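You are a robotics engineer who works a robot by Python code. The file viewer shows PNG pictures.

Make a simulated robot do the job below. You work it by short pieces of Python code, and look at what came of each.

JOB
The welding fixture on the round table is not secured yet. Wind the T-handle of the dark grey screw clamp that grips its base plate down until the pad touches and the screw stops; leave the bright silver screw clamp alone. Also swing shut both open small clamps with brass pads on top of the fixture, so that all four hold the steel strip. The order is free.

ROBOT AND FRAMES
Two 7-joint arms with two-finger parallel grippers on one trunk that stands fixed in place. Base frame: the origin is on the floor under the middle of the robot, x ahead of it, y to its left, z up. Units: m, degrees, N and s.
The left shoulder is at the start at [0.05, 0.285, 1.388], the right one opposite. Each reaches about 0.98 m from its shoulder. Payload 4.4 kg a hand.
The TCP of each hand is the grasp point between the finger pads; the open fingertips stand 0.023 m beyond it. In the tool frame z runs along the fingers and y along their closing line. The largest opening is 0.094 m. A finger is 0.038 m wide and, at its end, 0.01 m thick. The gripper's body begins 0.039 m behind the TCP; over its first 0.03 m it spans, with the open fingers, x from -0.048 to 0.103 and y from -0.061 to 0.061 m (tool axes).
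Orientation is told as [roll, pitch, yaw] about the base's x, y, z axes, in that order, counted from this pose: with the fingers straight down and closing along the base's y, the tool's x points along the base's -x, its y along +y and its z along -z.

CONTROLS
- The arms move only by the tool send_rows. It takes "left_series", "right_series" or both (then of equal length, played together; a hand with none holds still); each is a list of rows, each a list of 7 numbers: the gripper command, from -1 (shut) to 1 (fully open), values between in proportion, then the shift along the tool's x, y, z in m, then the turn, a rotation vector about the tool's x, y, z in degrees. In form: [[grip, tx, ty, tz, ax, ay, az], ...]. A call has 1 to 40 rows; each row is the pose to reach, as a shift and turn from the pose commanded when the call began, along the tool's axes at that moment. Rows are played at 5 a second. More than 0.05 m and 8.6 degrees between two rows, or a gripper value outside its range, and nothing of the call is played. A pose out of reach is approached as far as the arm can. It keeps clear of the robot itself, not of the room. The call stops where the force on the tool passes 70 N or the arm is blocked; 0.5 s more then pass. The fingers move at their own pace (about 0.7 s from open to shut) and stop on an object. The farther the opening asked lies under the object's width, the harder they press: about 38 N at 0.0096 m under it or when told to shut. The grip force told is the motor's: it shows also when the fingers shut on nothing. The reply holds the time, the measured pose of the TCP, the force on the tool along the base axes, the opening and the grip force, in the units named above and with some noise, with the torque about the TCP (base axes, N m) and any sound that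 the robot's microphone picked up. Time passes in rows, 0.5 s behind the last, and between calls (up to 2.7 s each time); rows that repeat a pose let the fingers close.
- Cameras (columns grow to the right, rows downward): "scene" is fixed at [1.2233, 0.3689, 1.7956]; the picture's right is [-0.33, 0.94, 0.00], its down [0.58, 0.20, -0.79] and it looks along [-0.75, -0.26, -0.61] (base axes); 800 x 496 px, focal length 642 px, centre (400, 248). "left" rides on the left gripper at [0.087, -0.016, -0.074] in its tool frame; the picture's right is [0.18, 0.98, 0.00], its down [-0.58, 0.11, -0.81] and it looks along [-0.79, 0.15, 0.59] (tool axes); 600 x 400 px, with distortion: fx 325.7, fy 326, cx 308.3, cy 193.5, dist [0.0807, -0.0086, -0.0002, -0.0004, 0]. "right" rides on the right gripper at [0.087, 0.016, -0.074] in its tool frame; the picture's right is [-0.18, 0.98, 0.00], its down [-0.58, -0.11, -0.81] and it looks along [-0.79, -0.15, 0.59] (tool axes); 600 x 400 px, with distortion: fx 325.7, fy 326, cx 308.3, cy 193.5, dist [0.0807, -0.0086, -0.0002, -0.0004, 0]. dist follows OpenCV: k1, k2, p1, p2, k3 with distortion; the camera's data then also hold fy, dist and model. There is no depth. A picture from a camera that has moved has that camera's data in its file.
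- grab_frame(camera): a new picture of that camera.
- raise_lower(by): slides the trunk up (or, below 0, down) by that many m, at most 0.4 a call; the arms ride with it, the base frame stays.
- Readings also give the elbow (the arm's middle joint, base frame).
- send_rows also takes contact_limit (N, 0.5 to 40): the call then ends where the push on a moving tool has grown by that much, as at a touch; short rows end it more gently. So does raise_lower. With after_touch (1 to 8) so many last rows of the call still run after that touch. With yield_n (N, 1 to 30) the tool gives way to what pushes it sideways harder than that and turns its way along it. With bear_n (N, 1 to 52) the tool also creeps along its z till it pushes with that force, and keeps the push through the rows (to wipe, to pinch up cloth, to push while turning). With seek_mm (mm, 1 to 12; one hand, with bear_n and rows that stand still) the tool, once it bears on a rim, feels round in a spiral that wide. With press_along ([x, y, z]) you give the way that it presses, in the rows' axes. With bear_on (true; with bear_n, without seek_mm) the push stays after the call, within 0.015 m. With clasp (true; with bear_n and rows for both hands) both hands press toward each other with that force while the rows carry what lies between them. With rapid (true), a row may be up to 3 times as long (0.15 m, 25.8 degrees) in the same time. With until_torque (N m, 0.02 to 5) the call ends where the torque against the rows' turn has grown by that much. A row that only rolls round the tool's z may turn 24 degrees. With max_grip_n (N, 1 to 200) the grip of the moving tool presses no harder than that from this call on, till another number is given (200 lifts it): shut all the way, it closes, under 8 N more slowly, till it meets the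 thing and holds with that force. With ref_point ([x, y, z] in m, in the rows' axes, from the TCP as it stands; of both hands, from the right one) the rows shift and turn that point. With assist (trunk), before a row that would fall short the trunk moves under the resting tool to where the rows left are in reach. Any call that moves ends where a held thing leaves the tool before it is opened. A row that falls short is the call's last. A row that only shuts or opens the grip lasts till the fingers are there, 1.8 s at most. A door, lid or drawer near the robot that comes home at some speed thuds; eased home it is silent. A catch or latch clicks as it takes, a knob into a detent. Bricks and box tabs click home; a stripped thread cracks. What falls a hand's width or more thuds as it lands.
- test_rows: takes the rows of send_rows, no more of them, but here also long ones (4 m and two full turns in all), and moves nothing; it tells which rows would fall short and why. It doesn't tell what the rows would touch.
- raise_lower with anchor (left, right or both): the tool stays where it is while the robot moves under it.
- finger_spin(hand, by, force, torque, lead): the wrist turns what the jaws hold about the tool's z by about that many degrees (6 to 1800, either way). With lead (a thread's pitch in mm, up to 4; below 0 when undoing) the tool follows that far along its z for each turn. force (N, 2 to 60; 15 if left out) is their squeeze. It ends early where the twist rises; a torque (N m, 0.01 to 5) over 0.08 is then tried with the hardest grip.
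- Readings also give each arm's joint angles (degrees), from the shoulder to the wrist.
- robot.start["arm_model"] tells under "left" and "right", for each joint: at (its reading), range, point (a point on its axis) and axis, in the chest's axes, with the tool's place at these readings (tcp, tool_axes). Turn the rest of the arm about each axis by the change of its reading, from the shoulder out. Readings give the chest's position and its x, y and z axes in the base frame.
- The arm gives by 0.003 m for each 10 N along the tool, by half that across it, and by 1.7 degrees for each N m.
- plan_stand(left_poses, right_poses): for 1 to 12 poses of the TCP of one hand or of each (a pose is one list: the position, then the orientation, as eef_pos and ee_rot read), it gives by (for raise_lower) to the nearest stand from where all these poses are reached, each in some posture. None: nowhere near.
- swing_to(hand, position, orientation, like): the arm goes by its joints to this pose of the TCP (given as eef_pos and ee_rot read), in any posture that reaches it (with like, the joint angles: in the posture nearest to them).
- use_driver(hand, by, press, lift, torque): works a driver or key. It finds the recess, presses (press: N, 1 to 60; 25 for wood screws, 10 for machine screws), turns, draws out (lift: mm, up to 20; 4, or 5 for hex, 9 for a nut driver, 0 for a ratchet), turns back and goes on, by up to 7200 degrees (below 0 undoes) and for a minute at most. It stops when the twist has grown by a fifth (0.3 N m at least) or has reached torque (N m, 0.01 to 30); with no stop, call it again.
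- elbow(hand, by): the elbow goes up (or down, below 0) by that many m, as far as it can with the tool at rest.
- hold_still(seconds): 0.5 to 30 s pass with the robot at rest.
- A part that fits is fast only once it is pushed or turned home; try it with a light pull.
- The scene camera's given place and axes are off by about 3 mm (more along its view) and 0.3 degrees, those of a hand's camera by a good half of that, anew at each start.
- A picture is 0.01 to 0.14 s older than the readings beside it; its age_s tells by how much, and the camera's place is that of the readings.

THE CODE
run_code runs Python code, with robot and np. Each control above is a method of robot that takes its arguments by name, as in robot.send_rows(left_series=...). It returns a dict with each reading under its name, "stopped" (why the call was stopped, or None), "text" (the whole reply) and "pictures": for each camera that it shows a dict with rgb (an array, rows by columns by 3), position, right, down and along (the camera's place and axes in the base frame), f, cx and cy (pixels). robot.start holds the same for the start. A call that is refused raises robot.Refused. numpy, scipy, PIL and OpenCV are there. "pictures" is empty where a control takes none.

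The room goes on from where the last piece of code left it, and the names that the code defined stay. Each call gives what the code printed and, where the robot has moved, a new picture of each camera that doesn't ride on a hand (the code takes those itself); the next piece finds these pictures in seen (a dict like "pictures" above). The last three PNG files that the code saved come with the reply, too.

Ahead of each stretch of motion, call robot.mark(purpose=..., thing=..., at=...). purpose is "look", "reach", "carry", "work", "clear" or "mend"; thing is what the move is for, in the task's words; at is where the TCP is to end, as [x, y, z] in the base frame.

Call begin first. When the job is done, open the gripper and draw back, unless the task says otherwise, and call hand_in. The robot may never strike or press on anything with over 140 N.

Request:
begin()

```text
The code runs in /workdir/runs/start0.
t: 0.0
left_eef_pos: [0.319, 0.2924, 1.466]
left_ee_rot: [0.0, 0.1, 0.0]
left_contact_force: [-0.4, -1.1, -0.2]
left_ft_torque: [0.04, -0.01, 0.0]
left_finger_gap: 0.094
left_grasp_force: 0.0
left_joint angles: [-1.5, 128.4, 35.8, 133.5, -40.9, 83.6, -126.1]
left_elbow: [0.0734, 0.6058, 1.6587]
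right_eef_pos: [0.5828, -0.0846, 1.4338]
right_ee_rot: [0.1, 0.0, 0.0]
right_contact_force: [0.2, 0.1, 0.1]
right_ft_torque: [-0.01, 0.0, 0.0]
right_finger_gap: 0.0942
right_grasp_force: 0.1
right_joint angles: [107.7, 24.4, -84.9, 90.3, -73.6, 102.0, -111.6]
right_elbow: [0.4214, -0.4394, 1.5082]
trunk travel left (down, up): [-0.467, 0.097]
chest position: [-0.001, -0.0007, 1.3871]
chest axes: [[1.0, 0.0004, 0.0], [-0.0004, 1.0, 0.0], [0.0, 0.0, 1.0]]
at 0 s; pictures: scene
```

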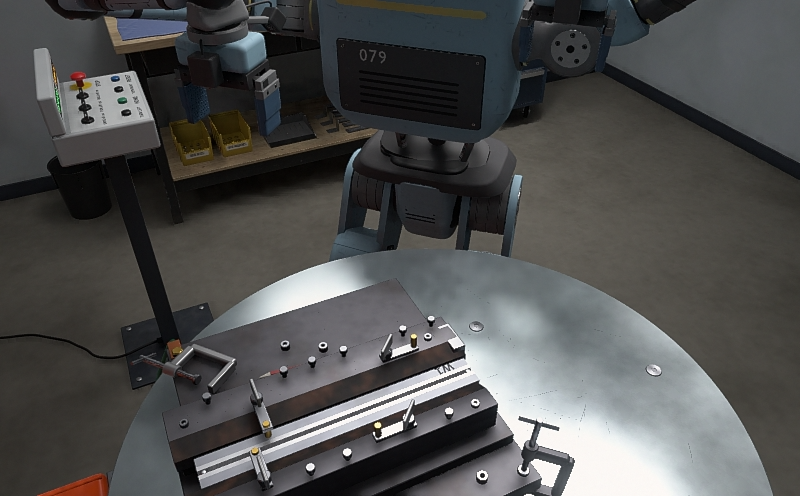

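```python
from PIL import Image
import json
print({k:(v if k not in('pictures','arm_model','text') else '...') for k,v in robot.start.items()})
print(robot.start['arm_model'])
P={}
for c in ['scene','left','right']:
    r=robot.grab_frame(camera=c)
    p=r['pictures'][c]
    P[c]=p
    print(c,{k:v for k,v in p.items() if k!='rgb'})
Image.fromarray(P['scene']['rgb']).crop((100,250,620,496)).resize((1560,738),Image.LANCZOS).save('a.png')
Image.fromarray(P['left']['rgb']).resize((1200,800),Image.LANCZOS).save('b.png')
Image.fromarray(P['right']['rgb']).resize((1200,800),Image.LANCZOS).save('c.png')
```

```text
{'stopped': None, 'text': '...', 't': 0.0, 'left_eef_pos': [0.319, 0.2924, 1.466], 'left_ee_rot': [0.0, 0.1, 0.0], 'left_contact_force': [-0.4, -1.1, -0.2], 'left_ft_torque': [0.04, -0.01, 0.0], 'left_finger_gap': 0.094, 'left_grasp_force': 0.0, 'left_joint angles': [-1.5, 128.4, 35.8, 133.5, -40.9, 83.6, -126.1], 'left_elbow': [0.0734, 0.6058, 1.6587], 'right_eef_pos': [0.5828, -0.0846, 1.4338], 'right_ee_rot': [0.1, 0.0, 0.0], 'right_contact_force': [0.2, 0.1, 0.1], 'right_ft_torque': [-0.01, 0.0, 0.0], 'right_finger_gap': 0.0942, 'right_grasp_force': 0.1, 'right_joint angles': [107.7, 24.4, -84.9, 90.3, -73.6, 102.0, -111.6], 'right_elbow': [0.4214, -0.4394, 1.5082], 'trunk travel left (down, up)': [-0.467, 0.097], 'chest position': [-0.001, -0.0007, 1.3871], 'chest axes': [[1.0, 0.0004, 0.0], [-0.0004, 1.0, 0.0], [0.0, 0.0, 1.0]], 'pictures': '...', 'arm_model': '...'}
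{'left': {'at': [-1.5, 128.43, 35.79, 133.49, -40.89, 83.64, -126.09], 'range': [[-66.0, 170.0], [-23.0, 147.0], [-147.0, 147.0], [2.0, 144.0], [-164.0, 164.0], [-115.0, 115.0], [-172.0, 172.0]], 'point': [[0.05, 0.2094, 0.0], [0.05, 0.285, 0.0], [0.052, 0.3837, 0.0783], [0.0733, 0.6068, 0.2697], [0.1598, 0.5103, 0.2706], [0.3191, 0.292, 0.2404], [0.3191, 0.292, 0.1854]], 'axis': [[0.0, -1.0, 0.0], [0.9997, 0.0, -0.0261], [-0.0162, -0.7834, -0.6213], [0.5681, 0.5042, -0.6505], [-0.5858, 0.8029, 0.1107], [0.8079, 0.5894, 0.0001], [-0.0002, 0.0, 1.0]], 'slides': [False, False, False, False, False, False, False], 'tcp': [0.3192, 0.292, 0.0784], 'tool_axes': [[-1.0, -0.0005, -0.0002], [-0.0005, 1.0, 0.0], [0.0002, 0.0, -1.0]]}, 'right': {'at': [107.65, 24.44, -84.89, 90.32, -73.55, 101.96, -111.63], 'range': [[-66.0, 170.0], [-23.0, 147.0], [-147.0, 147.0], [2.0, 144.0], [-164.0, 164.0], [-115.0, 115.0], [-172.0, 172.0]], 'point': [[0.05, -0.2094, 0.0], [0.05, -0.285, 0.0], [0.1593, -0.3371, 0.0348], [0.4217, -0.4406, 0.1202], [0.4852, -0.3325, 0.1524], [0.5834, -0.0852, 0.209], [0.5834, -0.0851, 0.154]], 'axis': [[0.0, -1.0, 0.0], [0.3033, 0.0, -0.9529], [0.8675, -0.4138, 0.2761], [-0.3372, -0.0811, 0.9379], [0.3608, 0.9091, 0.2083], [-0.9295, 0.3689, -0.0003], [0.0007, 0.0009, -1.0]], 'slides': [False, False, False, False, False, False, False], 'tcp': [0.5835, -0.085, 0.047], 'tool_axes': [[-1.0, 0.0004, -0.0007], [0.0004, 1.0, 0.0009], [0.0007, 0.0009, -1.0]]}}
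scene {'position': array([1.2233, 0.3689, 1.7956]), 'right': array([-0.3316,  0.9434,  0.    ]), 'down': array([ 0.5762,  0.2025, -0.7918]), 'along': array([-0.747 , -0.2626, -0.6108]), 'f': 641.6, 'cx': 400.0, 'cy': 248.0, 'age_s': 0.107}
left {'position': array([0.2312, 0.2764, 1.5411]), 'right': array([-1.842e-01,  9.828e-01, -7.000e-04]), 'down': array([0.5825, 0.1098, 0.8054]), 'along': array([ 0.7917,  0.148 , -0.5927]), 'f': 325.7, 'cx': 308.3, 'cy': 193.5, 'fy': 326.0, 'dist': array([ 0.0807, -0.0086, -0.0002, -0.0004,  0.    ]), 'model': 'radial', 'age_s': 0.106}
right {'position': array([ 0.4971, -0.0679,  1.509 ]), 'right': array([0.1837, 0.983 , 0.0011]), 'down': array([ 0.5804, -0.1094,  0.8069]), 'along': array([ 0.7932, -0.1476, -0.5907]), 'f': 325.7, 'cx': 308.3, 'cy': 193.5, 'fy': 326.0, 'dist': array([ 0.0807, -0.0086, -0.0002, -0.0004,  0.    ]), 'model': 'radial', 'age_s': 0.12}
at 0 s; pictures: a.png, b.png, c.png
```

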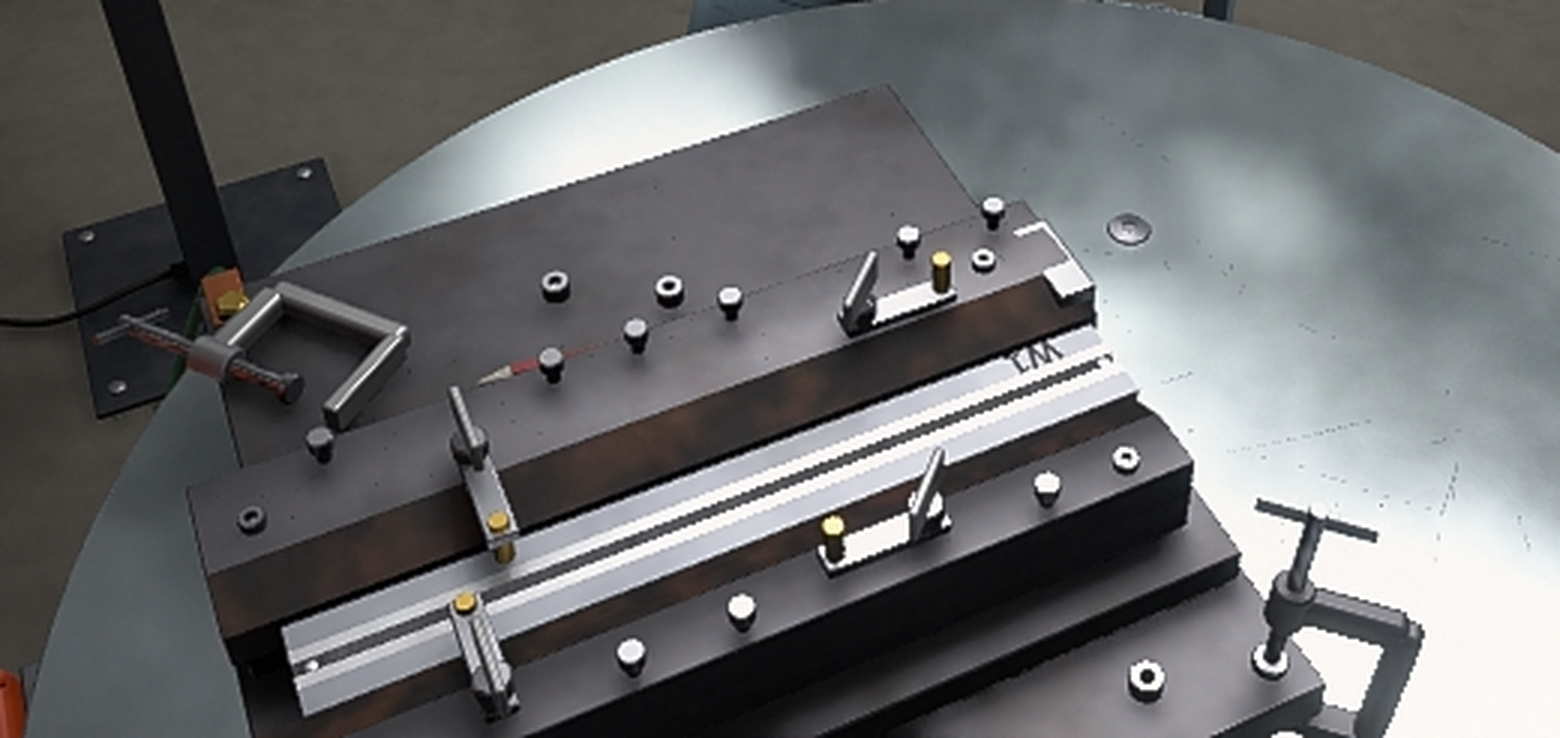

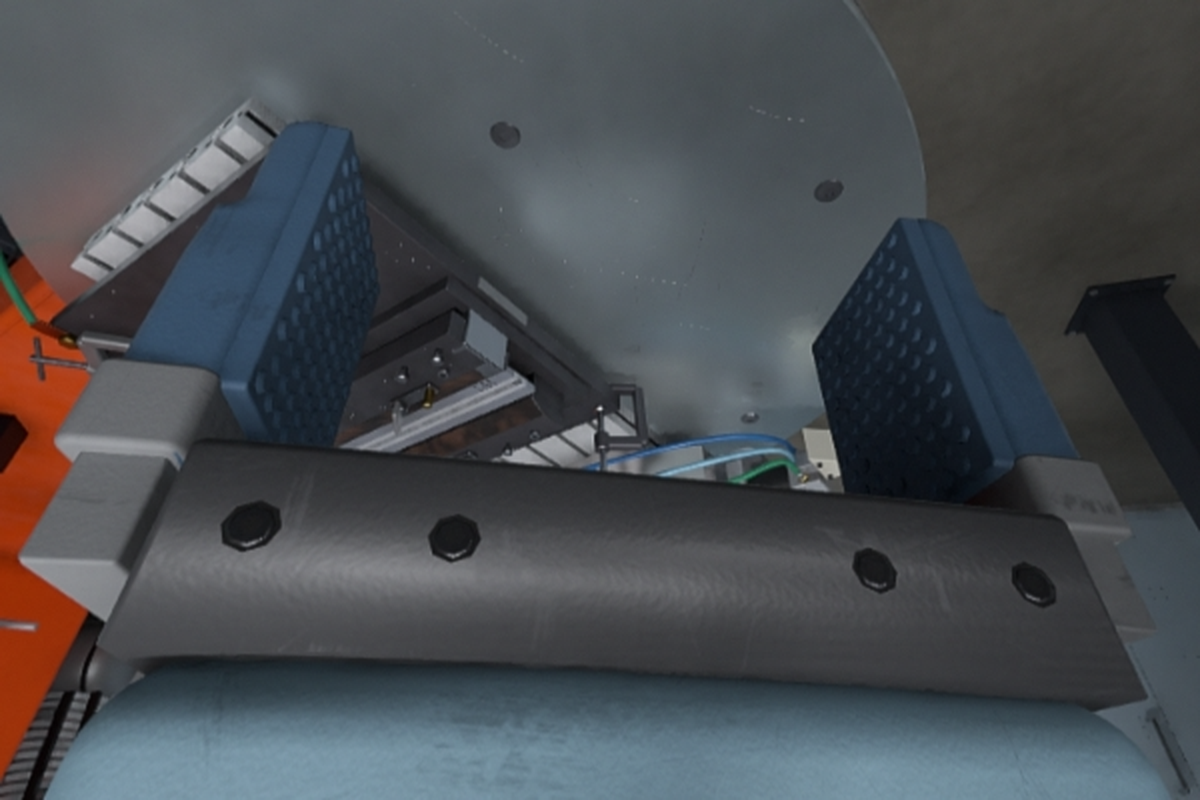

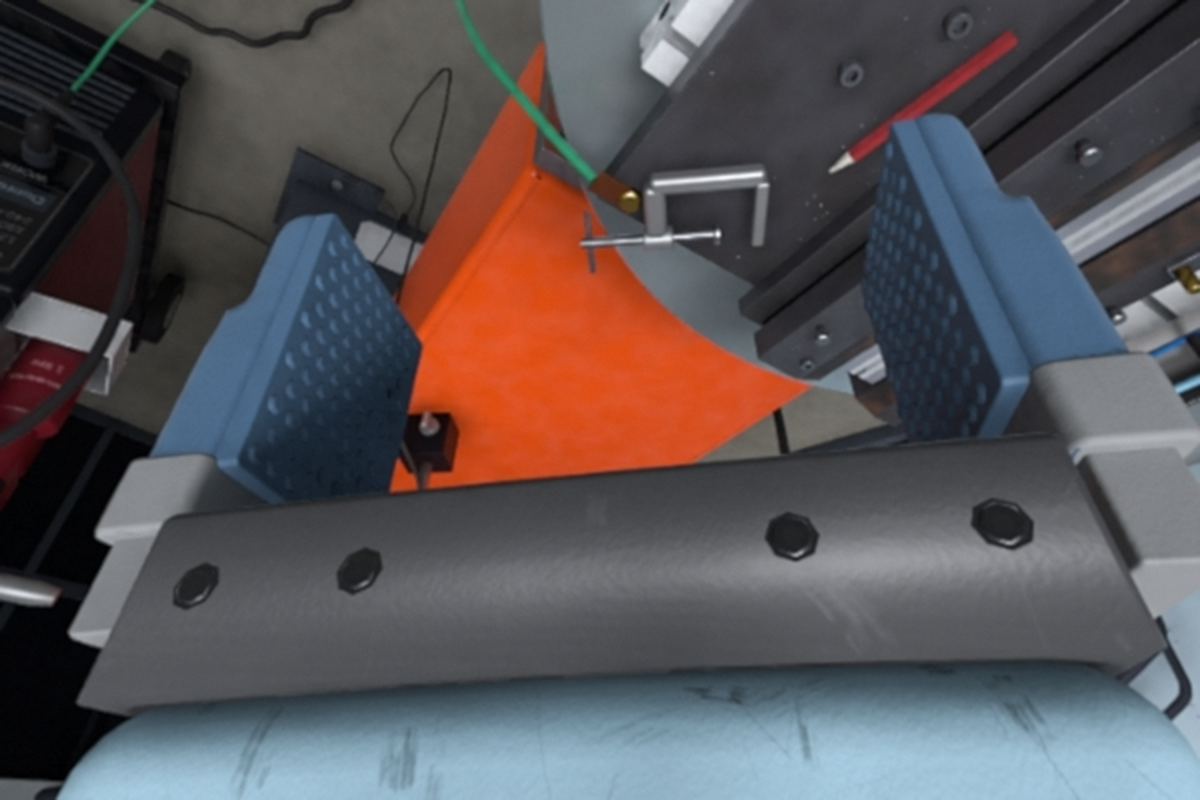

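```python
import cv2
from PIL import ImageDraw
from scipy.spatial.transform import Rotation as Rot
def ray(p,u,v):
    if 'dist' in p and p.get('dist') is not None:
        K=np.array([[p['f'],0,p['cx']],[0,p.get('fy',p['f']),p['cy']],[0,0,1]])
        x,y=cv2.undistortPoints(np.array([[[u,v]]],float),K,np.array(p['dist'],float))[0,0]
    else:
        x,y=(u-p['cx'])/p['f'],(v-p['cy'])/p['f']
    d=np.array(p['along'])+x*np.array(p['right'])+y*np.array(p['down'])
    return np.array(p['position'],float),d/np.linalg.norm(d)
def proj(p,X):
    X=np.atleast_2d(np.array(X,float))-p['position']
    c=np.stack([X@p['right'],X@p['down'],X@p['along']],1)
    K=np.array([[p['f'],0,p['cx']],[0,p.get('fy',p['f']),p['cy']],[0,0,1]])
    d=np.array(p['dist'],float) if 'dist' in p else np.zeros(5)
    return cv2.projectPoints(c,np.zeros(3),np.zeros(3),K,d)[0][:,0,:].squeeze()
def tri(*obs):
    A=np.zeros((3,3));b=np.zeros(3);rs=[]
    for p,u,v in obs:
        o,d=ray(p,u,v);M=np.eye(3)-np.outer(d,d);A+=M;b+=M@o;rs.append((o,M))
    X=np.linalg.solve(A,b)
    return X.round(4),[round(float(np.linalg.norm(M@(X-o))),4) for o,M in rs]
def onz(p,u,v,z):
    o,d=ray(p,u,v);return (o+d*(z-o[2])/d[2]).round(4)
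def zoom(p,box,s,name,gamma=1.0,step=10,marks=None):
    a=p['rgb'] if isinstance(p,dict) else p
    a=(255*(a/255.)**gamma).clip(0,255).astype(np.uint8)
    im=Image.fromarray(a).crop(box).resize((int((box[2]-box[0])*s),int((box[3]-box[1])*s)),Image.BICUBIC)
    d=ImageDraw.Draw(im)
    for x in range((box[0]//step+1)*step,box[2],step):
        X=(x-box[0]+.5)*s; d.line([X,0,X,8],fill=(0,255,0)); d.text((X+2,8),str(x),fill=(0,255,0))
    for y in range((box[1]//step+1)*step,box[3],step):
        Y=(y-box[1]+.5)*s; d.line([0,Y,8,Y],fill=(0,255,0)); d.text((10,Y-5),str(y),fill=(0,255,0))
    if marks is not None:
        for m in np.atleast_2d(marks):
            X=(m[0]-box[0]+.5)*s;Y=(m[1]-box[1]+.5)*s
            d.ellipse([X-2,Y-2,X+2,Y+2],fill=(255,0,0))
    im.save(name)
def avg(c,n=6):
    ps=[robot.grab_frame(camera=c)['pictures'][c] for _ in range(n)]
    p=dict(ps[-1]);p['rgb']=np.mean([q['rgb'] for q in ps],0).round().astype(np.uint8)
    for k in['position','right','down','along']: p[k]=np.mean([q[k] for q in ps],0)
    return p
S0=avg('scene');L0=avg('left');R0=avg('right')
zoom(S0,(360,310,480,450),8,'a.png',0.7)
zoom(S0,(490,400,600,496),10,'b.png',0.8)
zoom(L0,(160,150,350,250),8,'c.png',0.7)
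```

```text
at 0 s; pictures: a.png, b.png, c.png
```

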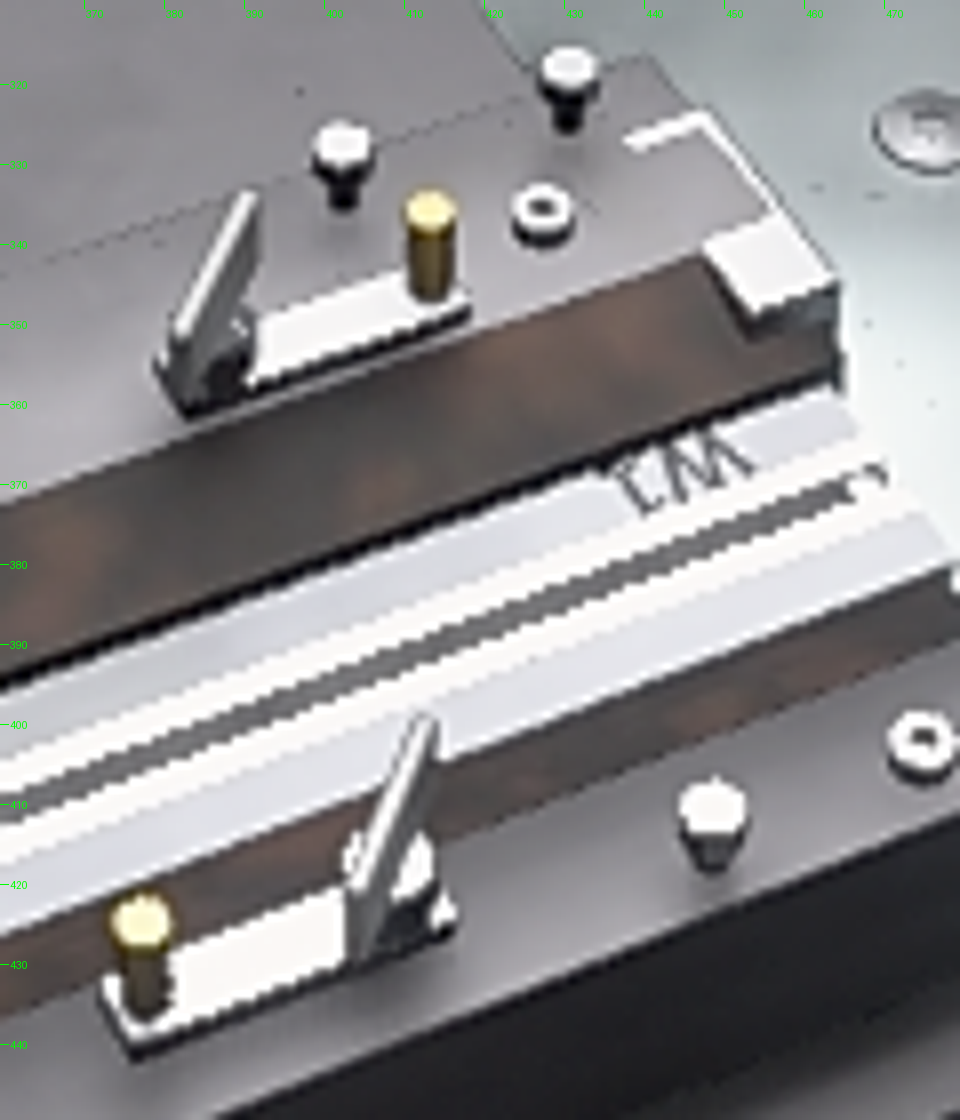

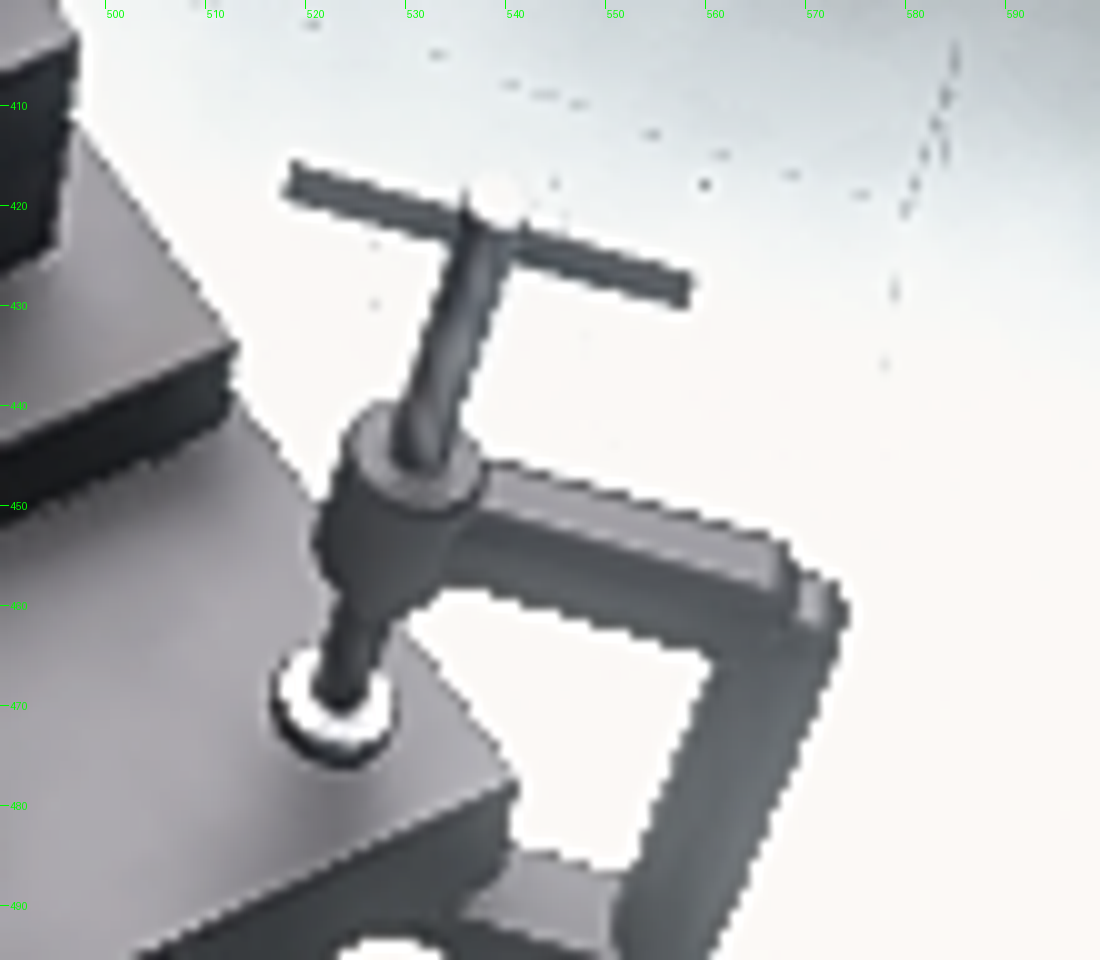

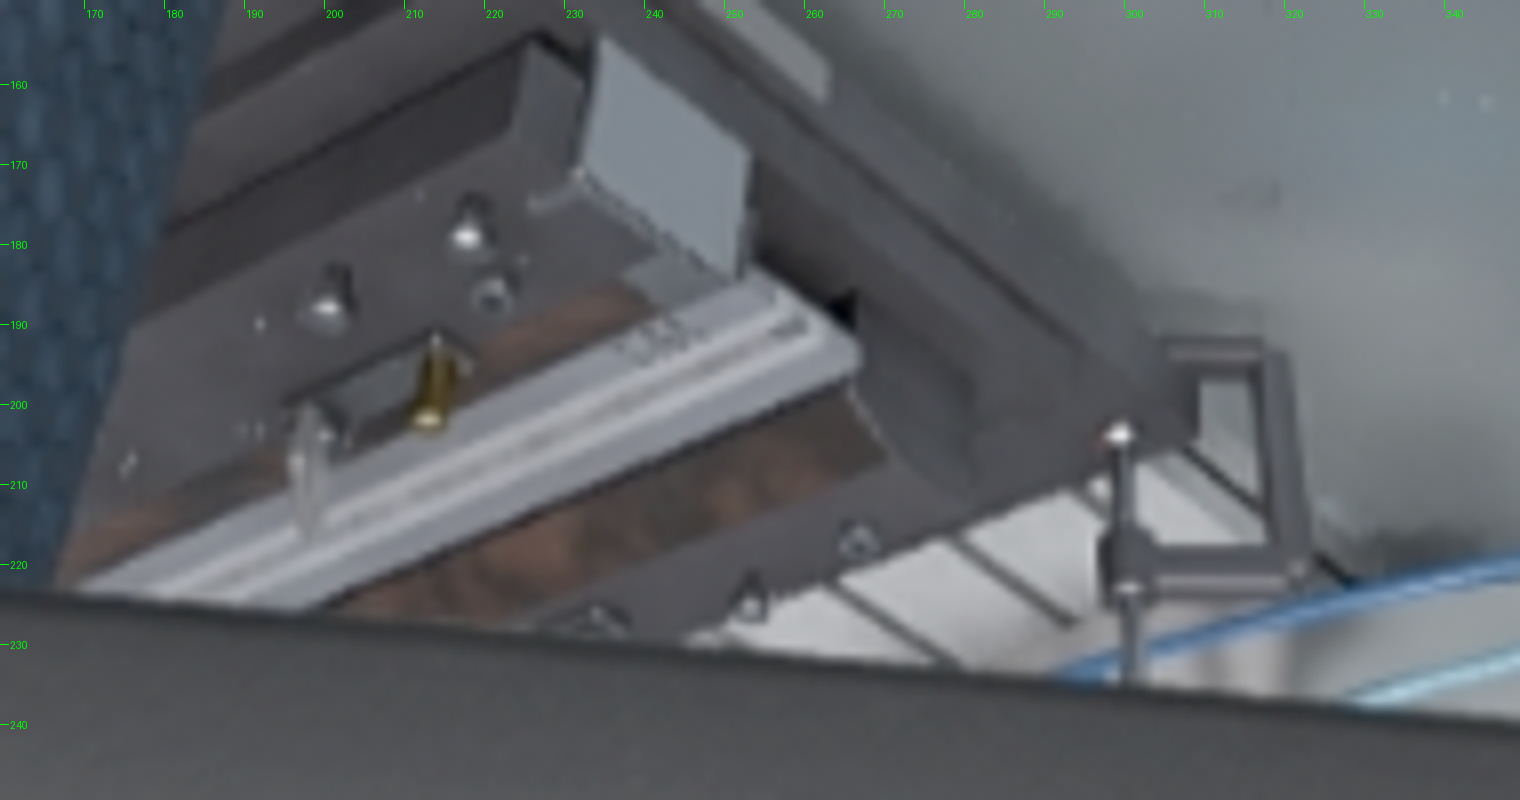

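```python
print('brass top A',tri((S0,413.2,335.7),(L0,213,202)))
print('lever top A',tri((S0,390,334),(L0,198,217)))
print('bolt1',tri((S0,430.5,317.5),(L0,217.7,179)))
print('bolt2',tri((S0,402,327.3),(L0,200.3,188.3)))
print('socket',tri((S0,427.3,335.3),(L0,221,186.5)))
print('socket far',tri((S0,474.8,401.8),(L0,266.6,217.5)))
print('bolt far',tri((S0,448.5,410),(L0,253.4,225.5)))
print('pad',tri((S0,523,469),(L0,299.4,203.7)))
print('boss top',tri((S0,531.3,445.3),(L0,300.5,223)))
print('strip corner',tri((S0,479,380),(L0,267,194)))
zoom(S0,(225,365,305,496),8,'a.png',0.7)
zoom(S0,(100,320,260,420),8,'b.png',0.7)
zoom(R0,(480,0,600,200),6,'c.png',0.7)
```

```text
brass top A (array([0.6955, 0.2021, 1.2331]), [0.0017, 0.0017])
lever top A (array([0.7184, 0.1803, 1.2504]), [0.0016, 0.0016])
bolt1 (array([0.6469, 0.2094, 1.2219]), [0.0017, 0.0017])
bolt2 (array([0.6763, 0.1812, 1.2222]), [0.002, 0.002])
socket (array([0.6731, 0.2131, 1.2162]), [0.0013, 0.0013])
socket far (array([0.7544, 0.2943, 1.2159]), [0.0007, 0.0007])
bolt far (array([0.7794, 0.271 , 1.2212]), [0.0014, 0.0014])
pad (array([0.7815, 0.3604, 1.1579]), [0.0001, 0.0001])
boss top (array([0.7817, 0.3637, 1.2039]), [0.0001, 0.0001])
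strip corner (array([0.7057, 0.289 , 1.1973]), [0.0012, 0.0012])
at 0 s; pictures: a.png, b.png, c.png
```

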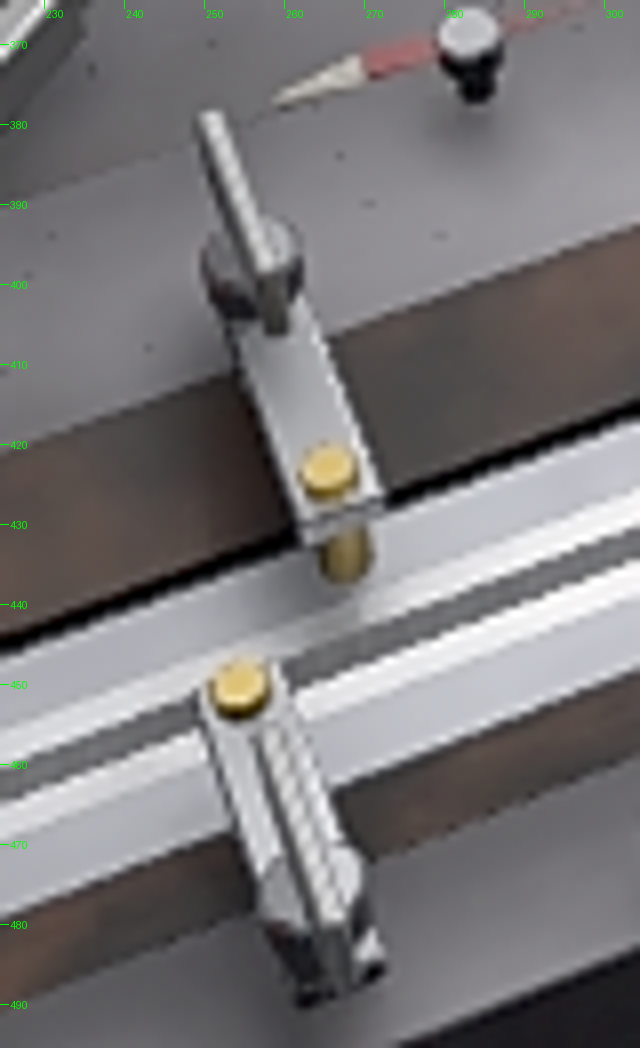

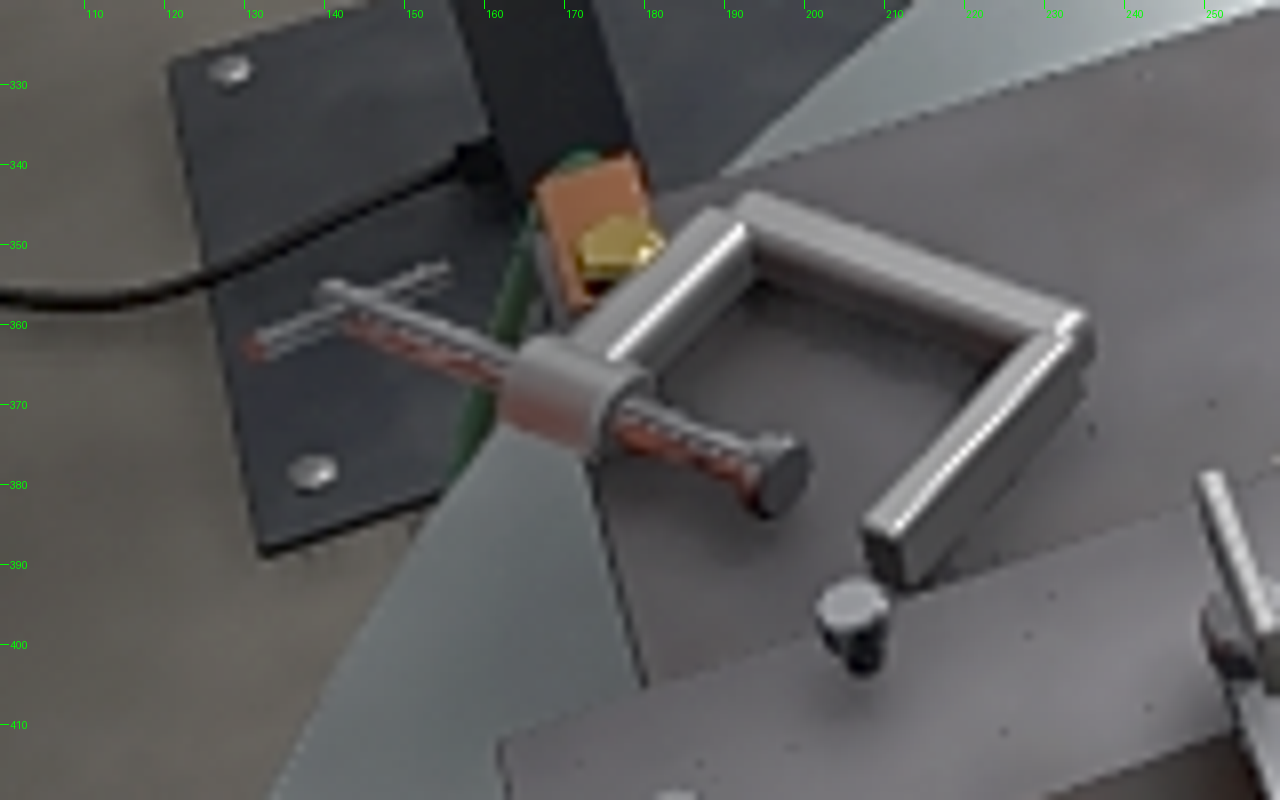

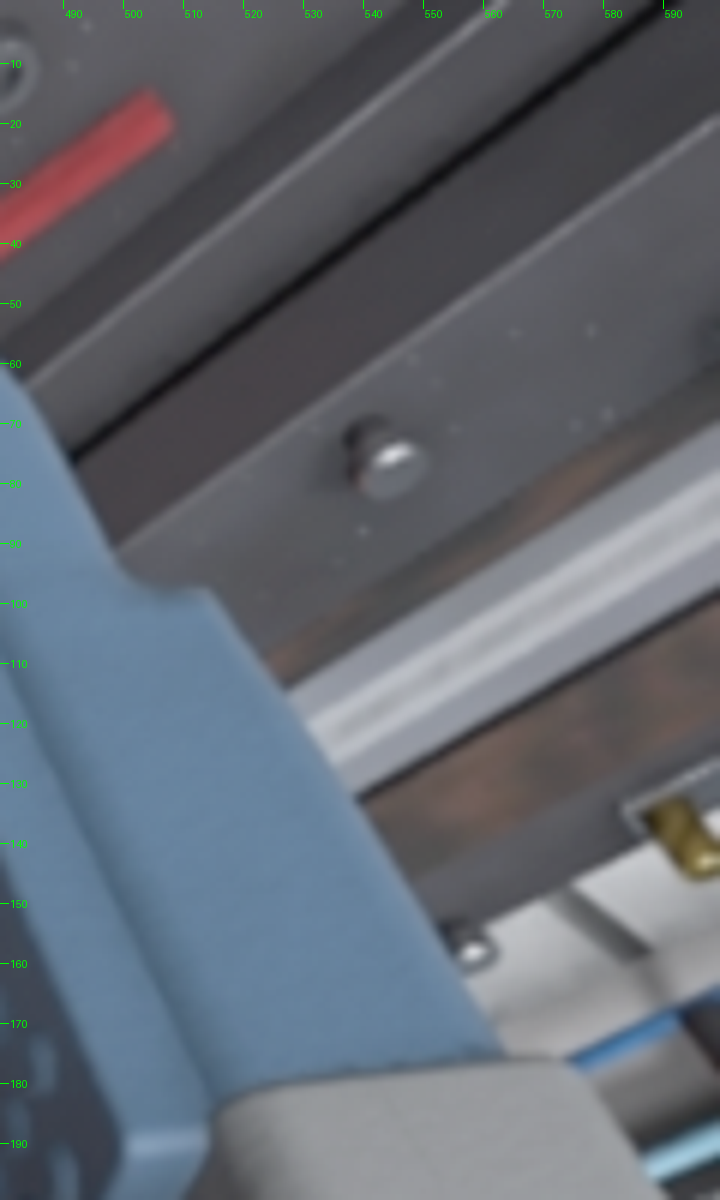

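```python
print('finA near top',tri((S0,390.3,334),(L0,197,207)))
print('finA far top',tri((S0,381.8,349.5),(L0,198,217)))
print('brass B top',tri((S0,377,424),(R0,597,142)))
print('bolt',tri((S0,283.3,368.5),(R0,545,78)))
print('bolt',tri((S0,347,452),(R0,558.5,158)))
def hd(a,b): d=b-a; return round(float(np.degrees(np.arctan2(d[1],d[0]))),1),round(float(np.linalg.norm(d[:2])),4),((a+b)/2).round(4)
z=1.240
print('finA',hd(onz(S0,390.5,333.7,z),onz(S0,381.8,350,z)))
print('finB',hd(onz(S0,412.7,399,z),onz(S0,404.3,419.5,z)))
print('finC',hd(onz(S0,250.7,378.5,z),onz(S0,258,398.5,z)))
print('finD',hd(onz(S0,258,455.5,z),onz(S0,266.3,479.5,z)))
print('brassA',onz(S0,413.2,335.7,1.233),'brassB',onz(S0,377,424,1.233),'C',onz(S0,265.4,422.5,1.22),'D',onz(S0,254.3,449.8,1.22))
for z in(1.235,1.24,1.245): print('T',hd(onz(S0,518.3,417.3,z),onz(S0,558.6,428.6,z)),onz(S0,539,419.5,z+.005))
```

```text
finA near top (array([0.7072, 0.1769, 1.2384]), [0.0019, 0.0019])
finA far top (array([0.7359, 0.1767, 1.2401]), [0.0019, 0.0019])
brass B top (array([0.8316, 0.2041, 1.2325]), [0.0012, 0.0012])
bolt (array([0.7613, 0.0958, 1.2181]), [0.0357, 0.0357])
bolt (array([0.8669, 0.1842, 1.2215]), [0.001, 0.001])
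finA (-1.0, 0.0285, array([0.7218, 0.1752, 1.24  ]))
finB (0.4, 0.0286, array([0.8069, 0.2322, 1.24  ]))
finC (44.3, 0.031, array([0.8366, 0.0624, 1.24  ]))
finD (44.9, 0.0296, array([0.9215, 0.1192, 1.24  ]))
brassA [0.6951 0.2003 1.233 ] brassB [0.8312 0.2052 1.233 ] C [0.8605 0.0864 1.22  ] D [0.895  0.0923 1.22  ]
T (89.6, 0.0427, array([0.7748, 0.3661, 1.235 ])) [0.7742 0.3661 1.24  ]
T (89.6, 0.0423, array([0.7788, 0.3661, 1.24  ])) [0.7782 0.3662 1.245 ]
T (89.6, 0.0419, array([0.7828, 0.3661, 1.245 ])) [0.7823 0.3662 1.25  ]
at 0 s; pictures: none, as the robot has not moved
```

```python
R0m=np.diag([-1.,1,-1])
def Rof(e): return Rot.from_euler('xyz',e,degrees=True).as_matrix()@R0m
def g_of(gap): return float(np.clip(gap/0.094*2-1,-1,1))
cur=dict(p=np.array([0.319,0.2924,1.466]),yaw=0.,g=1.)
def rows_for(poses,c=None):
    c=c or cur
    Rc=Rof([0,0,c['yaw']]);out=[]
    for g,p,yaw in poses:
        t=Rc.T@(np.array(p)-c['p'])
        out.append([float(g),*map(float,t),0.,0.,float(-(yaw-c['yaw']))])
    return out
def prof(n,ramp=3):
    w=np.array([min(1,(i+1)/(ramp+1),(n-i)/(ramp+1)) for i in range(n)]);return np.cumsum(w)/w.sum()
def path(p,yaw,g,via=None,vmax=0.04,wmax=8.2,ramp=2,nmin=2):
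    p=np.array(p,float);pts=[cur['p']]+[np.array(v,float) for v in (via or [])]+[p]
    def bez(s):
        q=list(pts)
        while len(q)>1:q=[a*(1-s)+b*s for a,b in zip(q[:-1],q[1:])]
        return q[0]
    for n in range(nmin,41):
        s=np.r_[0,prof(n,ramp)];Q=np.array([bez(x) for x in s])
        if np.linalg.norm(np.diff(Q,axis=0),axis=1).max()<=vmax and np.diff(s).max()*abs(yaw-cur['yaw'])<=wmax:break
    return [(cur['g']+(g-cur['g'])*x,q,cur['yaw']+(yaw-cur['yaw'])*x) for x,q in zip(s[1:],Q[1:])]
def show(r):
    print('t',r['t'],'stopped',r['stopped'],{k[5:]:r[k] for k in r if k.startswith('left_')})
def play(poses,**kw):
    r=robot.send_rows(left_series=rows_for(poses),**kw)
    cur.update(g=poses[-1][0],p=np.array(poses[-1][1]),yaw=poses[-1][2])
    return r
ps=path([0.7218,0.1755,1.285],180,g_of(0.04),via=[[0.70,0.18,1.42]])
print(len(ps))
print(robot.test_rows(left_series=rows_for(ps))['text'])
ps2=ps+[(0,[0.7218,0.1755,1.251],180),(0,[0.7218,0.1755,1.251],110),(0,[0.7218,0.1755,1.251],40),(0,[0.807,0.232,1.28],180),(0,[0.807,0.232,1.251],180),(0,[0.807,0.232,1.251],40),(0,[0.79,0.3,1.3],150),(0,[0.782,0.365,1.26],270),(0,[0.782,0.365,1.26],180),(0,[0.782,0.365,1.26],90)]
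print(robot.test_rows(left_series=rows_for(ps2))['text'])
```

```text
24
left hand would fall short: row 15, 16, 17, 18, 19, 20, 21, 22, 23, 24 (row 15: joint 1, 2 at its end (1 is at the shoulder); short by 0.016 m and 7.0 degrees; another posture of the arm reaches the last pose; with assist the robot looks for a place from which the rows are in reach)
left hand would fall short: row 15, 16, 17, 18, 19, 20, 21, 22, 23, 24, 25, 26, 27, 28, 29, 30, 31, 32, 33, 34 (row 15: joint 1, 2 at its end (1 is at the shoulder); short by 0.016 m and 7.0 degrees; another posture of the arm reaches the last pose; with assist the robot looks for a place from which the rows are in reach)
at 0 s; pictures: scene
```

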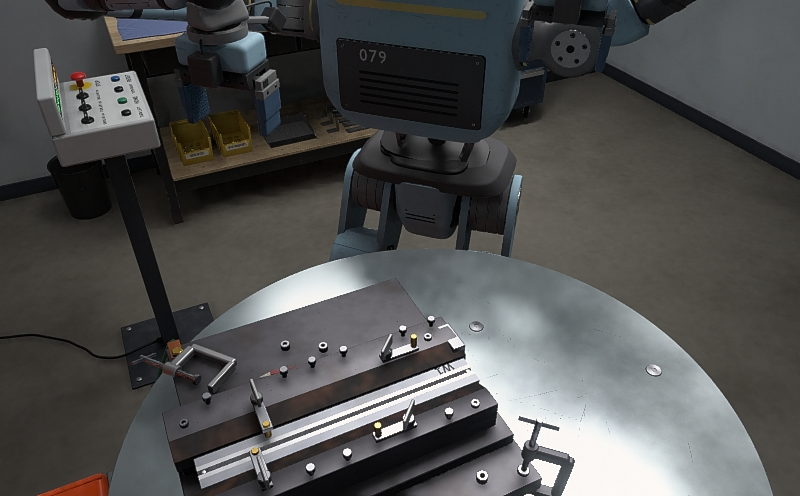

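```python
from scipy.optimize import least_squares
AM=robot.start['arm_model']
def fk(q,side='left',chest=np.array([-0.001,-0.0007,1.3871])):
    m=AM[side];R=np.eye(3);t=np.zeros(3);pts=[]
    for i in range(7):
        a=np.array(m['axis'][i]);a=a/np.linalg.norm(a);p=np.array(m['point'][i])
        pts.append(R@p+t+chest)
        Ri=Rot.from_rotvec(a*np.radians(q[i]-m['at'][i])).as_matrix()
        t=R@(p-Ri@p)+t;R=R@Ri
    return R@np.array(m['tcp'])+t+chest,R@np.array(m['tool_axes']).T,np.array(pts)
def ik(p,yaw,q0,side='left',ez=None,dz=0):
    rg=np.array(AM[side]['range']);Rt=Rof([0,0,yaw]);ch=np.array([-0.001,-0.0007,1.3871+dz])
    def f(q):
        P_,R_,pts=fk(q,side,ch)
        e=[*(P_-p)*10,*Rot.from_matrix(R_@Rt.T).as_rotvec()*3,*(q-q0)*1e-4]
        if ez is not None:e.append((pts[3][2]-ez)*1.)
        return e
    s=least_squares(f,np.clip(q0,rg[:,0]+1,rg[:,1]-1),bounds=(rg[:,0],rg[:,1]))
    P_,R_,pts=fk(s.x,side,ch)
    return s.x.round(1),round(float(np.linalg.norm(P_-p)),4),pts[3].round(3)
q0=np.array([90,20,85,70,-80,95,0.])
for name,p,y in[('A',[0.7218,0.1755,1.285],180),('A',[0.7218,0.1755,1.251],45),('B',[0.807,0.232,1.251],180),('B',[0.807,0.232,1.251],45),('T',[0.782,0.365,1.26],270),('T',[0.782,0.365,1.26],90)]:
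    for ez in(1.39,1.45,1.52):
        for q0 in(np.array([90,20,-85,70,-80,95,0.]),np.array([90,20,85,70,80,95,0.])):
            print(name,y,ez,ik(np.array(p),y,q0,ez=ez))
print(robot.plan_stand(left_poses=[[0.7218,0.1755,1.251,0,0,180],[0.807,0.232,1.251,0,0,180],[0.807,0.232,1.251,0,0,45],[0.782,0.365,1.26,0,0,90]]))
```

```text
A 180 1.39 (array([ 90. ,  25.9, -81.3,  72.7, -92.6,  98.3,  46.7]), 0.0, array([0.436, 0.45 , 1.39 ]))
A 180 1.39 (array([118.8, -23. , 147. ,  59.1,  43.7,  76.5, -14.5]), 0.0498, array([0.4  , 0.13 , 1.561]))
A 180 1.45 (array([ 99.8,  25.9, -98. ,  72.7, -80.5,  89.1,  46.1]), 0.0, array([0.43, 0.45, 1.45]))
A 180 1.45 (array([118.9, -23. , 147. ,  59.2,  43.7,  76.5, -14.5]), 0.0498, array([0.399, 0.13 , 1.561]))
A 180 1.52 (array([ 111. ,   22.6, -117.9,   72.7,  -65.2,   78.3,   42.8]), 0.0, array([0.421, 0.429, 1.52 ]))
A 180 1.52 (array([119. , -23. , 147. ,  59.3,  43.8,  76.4, -14.6]), 0.0498, array([0.399, 0.13 , 1.562]))
A 45 1.39 (array([ 90.3,  26.4, -86.7,  73.3, -90.7,  93.3, -88.1]), 0.0, array([0.434, 0.453, 1.39 ]))
A 45 1.39 (array([122.3, -23. , 147. ,  81.3,  65.4,  61.1, 172. ]), 0.0845, array([0.388, 0.13 , 1.582]))
A 45 1.45 (array([ 100. ,   25.6, -103.3,   73.3,  -78.7,   84.2,  -89. ]), 0.0, array([0.431, 0.448, 1.45 ]))
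A 45 1.45 (array([122.3, -23. , 147. ,  81.4,  65.4,  61.2, 172. ]), 0.0846, array([0.388, 0.13 , 1.582]))
A 45 1.52 (array([ 111.1,   21.3, -123.2,   73.3,  -62.9,   73.2,  -92.9]), 0.0, array([0.424, 0.421, 1.52 ]))
A 45 1.52 (array([122.4, -23. , 147. ,  81.4,  65.4,  61.2, 172. ]), 0.0847, array([0.388, 0.13 , 1.582]))
B 180 1.39 (array([ 90.2,  20.3, -85.8,  49.9, -92.6,  93.4,  29.5]), 0.0, array([0.45 , 0.411, 1.39 ]))
B 180 1.39 (array([106.7, -23. , 129. ,  49. ,  56.5,  77.8, -16.9]), 0.002, array([0.429, 0.135, 1.488]))
B 180 1.45 (array([  99.9,   19.1, -109.6,   49.9,  -72.2,   83.8,   28.3]), 0.0, array([0.447, 0.404, 1.45 ]))
B 180 1.45 (array([107.3, -23. , 130.1,  49.6,  55.7,  77.2, -16.9]), 0.0008, array([0.428, 0.134, 1.491]))
B 180 1.52 (array([ 110.8,   11.6, -141.4,   49.9,  -42. ,   72.5,   20.8]), 0.0, array([0.442, 0.356, 1.519]))
B 180 1.52 (array([111.6, -18.9, 144.4,  49.9,  42.1,  72.5, -12.9]), 0.0, array([0.428, 0.159, 1.519]))
B 45 1.39 (array([  90.2,   20.3,  -85.8,   50. ,  -92.6,   93.4, -105.4]), 0.0, array([0.45 , 0.412, 1.39 ]))
B 45 1.39 (array([114.3, -23. , 136. ,  70.9,  69.8,  64.4, 172. ]), 0.0669, array([0.412, 0.133, 1.536]))
B 45 1.45 (array([  99.9,   19.1, -109.5,   50. ,  -72.3,   83.9, -106.7]), 0.0, array([0.447, 0.404, 1.45 ]))
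B 45 1.45 (array([114.5, -23. , 136.2,  71.1,  69.6,  64.2, 172. ]), 0.0669, array([0.412, 0.133, 1.537]))
B 45 1.52 (array([ 110.8,   11.7, -141.2,   50. ,  -42.3,   72.5, -114.1]), 0.0, array([0.442, 0.357, 1.519]))
B 45 1.52 (array([114.8, -23. , 136.5,  71.3,  69.5,  63.9, 172. ]), 0.0669, array([0.411, 0.133, 1.538]))
T 270 1.39 (array([ 90.2,  34.2, -84.6,  57.5, -92.8,  94.7, 113.2]), 0.0, array([0.408, 0.504, 1.39 ]))
T 270 1.39 (array([ 90.1, -21.6,  84.5,  57.5,  92.9,  94.8,  54.2]), 0.0, array([0.447, 0.148, 1.39 ]))
T 270 1.45 (array([ 101. ,   33.2, -107.7,   57.5,  -76. ,   85.3,  112.3]), 0.0, array([0.405, 0.498, 1.45 ]))
T 270 1.45 (array([ 99.8, -20.8, 105. ,  57.5,  76.1,  85.3,  55.1]), 0.0, array([0.444, 0.153, 1.45 ]))
T 270 1.52 (array([ 112.6,   27. , -135.9,   57.5,  -52.9,   74.1,  106.9]), 0.0, array([0.406, 0.462, 1.52 ]))
T 270 1.52 (array([110.7, -15.3, 130.8,  57.5,  53.1,  74.2,  60.5]), 0.0, array([0.436, 0.188, 1.52 ]))
T 90 1.39 (array([ 90.2,  34.2, -84.6,  57.5, -92.8,  94.7, -66.8]), 0.0, array([0.408, 0.504, 1.39 ]))
T 90 1.39 (array([123.9, -16. , 147. ,  96.3,  96.5,  34.9, 172. ]), 0.1027, array([0.396, 0.179, 1.6  ]))
T 90 1.45 (array([ 101. ,   33.2, -107.6,   57.5,  -76. ,   85.3,  -67.7]), 0.0, array([0.405, 0.498, 1.45 ]))
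T 90 1.45 (array([123.9, -16. , 147. ,  96.3,  96.4,  35. , 172. ]), 0.1027, array([0.396, 0.179, 1.6  ]))
T 90 1.52 (array([ 112.5,   27. , -135.8,   57.5,  -53. ,   74.2,  -73.1]), 0.0, array([0.406, 0.463, 1.52 ]))
T 90 1.52 (array([124. , -16. , 147. ,  96.4,  96.4,  35. , 172. ]), 0.1027, array([0.396, 0.179, 1.601]))
{'stopped': None, 'text': 'by: 0.0', 'by': 0.0, 'pictures': {}}
at 0 s; pictures: scene
```

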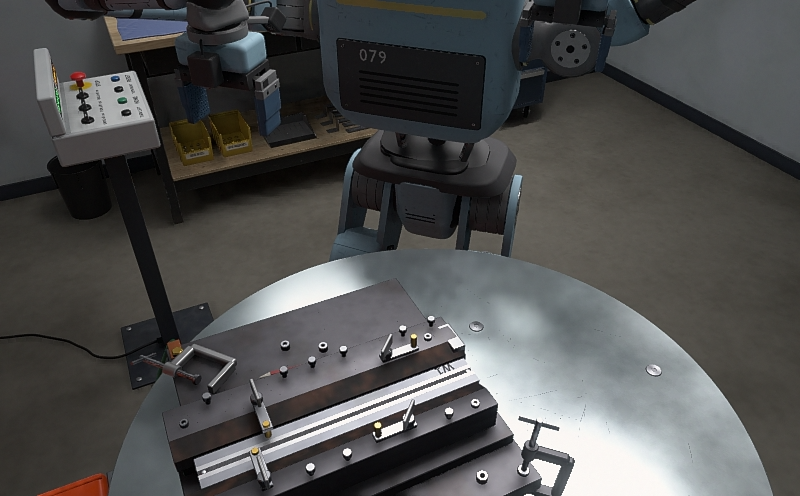

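```python
qa=np.array(AM['left']['at']);qb,_,_=ik(np.array([0.7218,0.1755,1.305]),180,np.array([100,25,-100,72,-80,88,46.]),ez=1.48)
print(qb)
for s in np.linspace(0,1,11):
    P_,R_,pts=fk(qa+(qb-qa)*s);print(round(s,1),P_.round(3),R_[:,2].round(2),pts[3].round(3))
```

```text
[ 104.5   25.2 -103.4   72.2  -75.3   87.4   45.1]
0.0 [0.318 0.291 1.466] [ 0.  0. -1.] [0.072 0.606 1.657]
0.1 [0.352 0.363 1.484] [ 0.09 -0.19 -0.98] [0.035 0.651 1.592]
0.2 [0.382 0.429 1.475] [ 0.16 -0.36 -0.92] [0.024 0.683 1.517]
0.3 [0.418 0.475 1.442] [ 0.19 -0.5  -0.84] [0.04  0.701 1.442]
0.4 [0.465 0.487 1.395] [ 0.17 -0.61 -0.77] [0.081 0.703 1.378]
0.5 [0.519 0.464 1.348] [ 0.11 -0.67 -0.73] [0.143 0.691 1.334]
0.6 [0.574 0.411 1.311] [ 0.02 -0.68 -0.73] [0.215 0.664 1.314]
0.7 [0.622 0.34  1.287] [-0.07 -0.62 -0.78] [0.289 0.623 1.322]
0.8 [0.66  0.269 1.277] [-0.12 -0.48 -0.87] [0.354 0.572 1.356]
0.9 [0.691 0.211 1.281] [-0.1  -0.27 -0.96] [0.402 0.512 1.411]
1.0 [0.722 0.176 1.305] [-0. -0. -1.] [0.426 0.446 1.48 ]
at 0 s; pictures: none, as the robot has not moved
```

```python
tgt=np.array([0.7218,0.1755,1.34])
qb,_,_=ik(tgt,180,qb,ez=1.50)
lo=9
for s in np.linspace(0,1,41):
    P_,R_,pts=fk(qa+(qb-qa)*s)
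    cs=[P_+R_@np.array([x,y,z]) for x,y,z in[(a,b,.023) for a in(-.02,.02) for b in(-.06,.06)]+[(a,b,-.039) for a in(-.048,.103) for b in(-.061,.061)]]
    lo=min(lo,min(c[2] for c in cs))
print(qb,lo)
assert lo>1.25
robot.mark(purpose='reach',thing='near open small clamp with brass pad',at=[0.7218,0.1755,1.251])
r=robot.swing_to(hand='left',position=list(tgt),orientation=[0,0,180],like=[float(x) for x in qb]);show(r);print(r['text'])
cur.update(p=tgt,yaw=180.)
L1=avg('left')
zoom(L1,(0,0,600,400),2,'a.png',0.8,50)
zoom(L1,(200,0,400,120),7,'b.png',0.7,10,marks=proj(L1,[[0.7218,0.1755,1.24]]))
```

```text
[ 107.5   24.6 -103.8   70.9  -72.9   89.5   44.3] 1.2471431413159615
Traceback (most recent call last):
  File "code8", line 10, in <module>
    assert lo>1.25
           ^^^^^^^
AssertionError
at 0 s; pictures: none, as the robot has not moved
```

```python
tgt=np.array([0.7218,0.1755,1.35])
qb,_,_=ik(tgt,180,qb,ez=1.51)
robot.mark(purpose='reach',thing='near open small clamp with brass pad',at=[0.7218,0.1755,1.251])
r=robot.swing_to(hand='left',position=[float(x) for x in tgt],orientation=[0,0,180],like=[float(x) for x in qb]);print(r['text'])
cur.update(p=tgt,yaw=180.)
L1=avg('left')
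zoom(L1,(0,0,600,400),2,'a.png',0.8,50)
zoom(L1,(200,0,400,120),7,'b.png',0.7,10,marks=proj(L1,[[0.7218,0.1755,1.24]]))
```

```text
t: 5.3
left_eef_pos: [0.7218, 0.1746, 1.3494]
left_ee_rot: [-0.2, 0.2, -180.0]
left_contact_force: [-0.5, -0.7, 0.4]
left_ft_torque: [0.0, -0.04, 0.01]
left_finger_gap: 0.094
left_grasp_force: 0.0
left_joint angles: [108.3, 24.4, -103.8, 70.7, -72.5, 90.0, 44.4]
left_elbow: [0.4232, 0.4407, 1.506]
right_eef_pos: [0.5828, -0.0846, 1.4337]
right_ee_rot: [0.0, 0.0, 0.0]
right_contact_force: [-0.8, 0.0, -0.4]
right_ft_torque: [0.02, 0.02, -0.01]
right_finger_gap: 0.0942
right_grasp_force: 0.0
right_joint angles: [107.6, 24.4, -84.9, 90.3, -73.6, 101.9, -111.6]
right_elbow: [0.4211, -0.4416, 1.5099]
trunk travel left (down, up): [-0.467, 0.097]
chest position: [-0.001, -0.0007, 1.3875]
chest axes: [[1.0, 0.0, 0.0], [0.0, 1.0, -0.0001], [0.0, 0.0001, 1.0]]
at 5 s; pictures: scene, a.png, b.png
```

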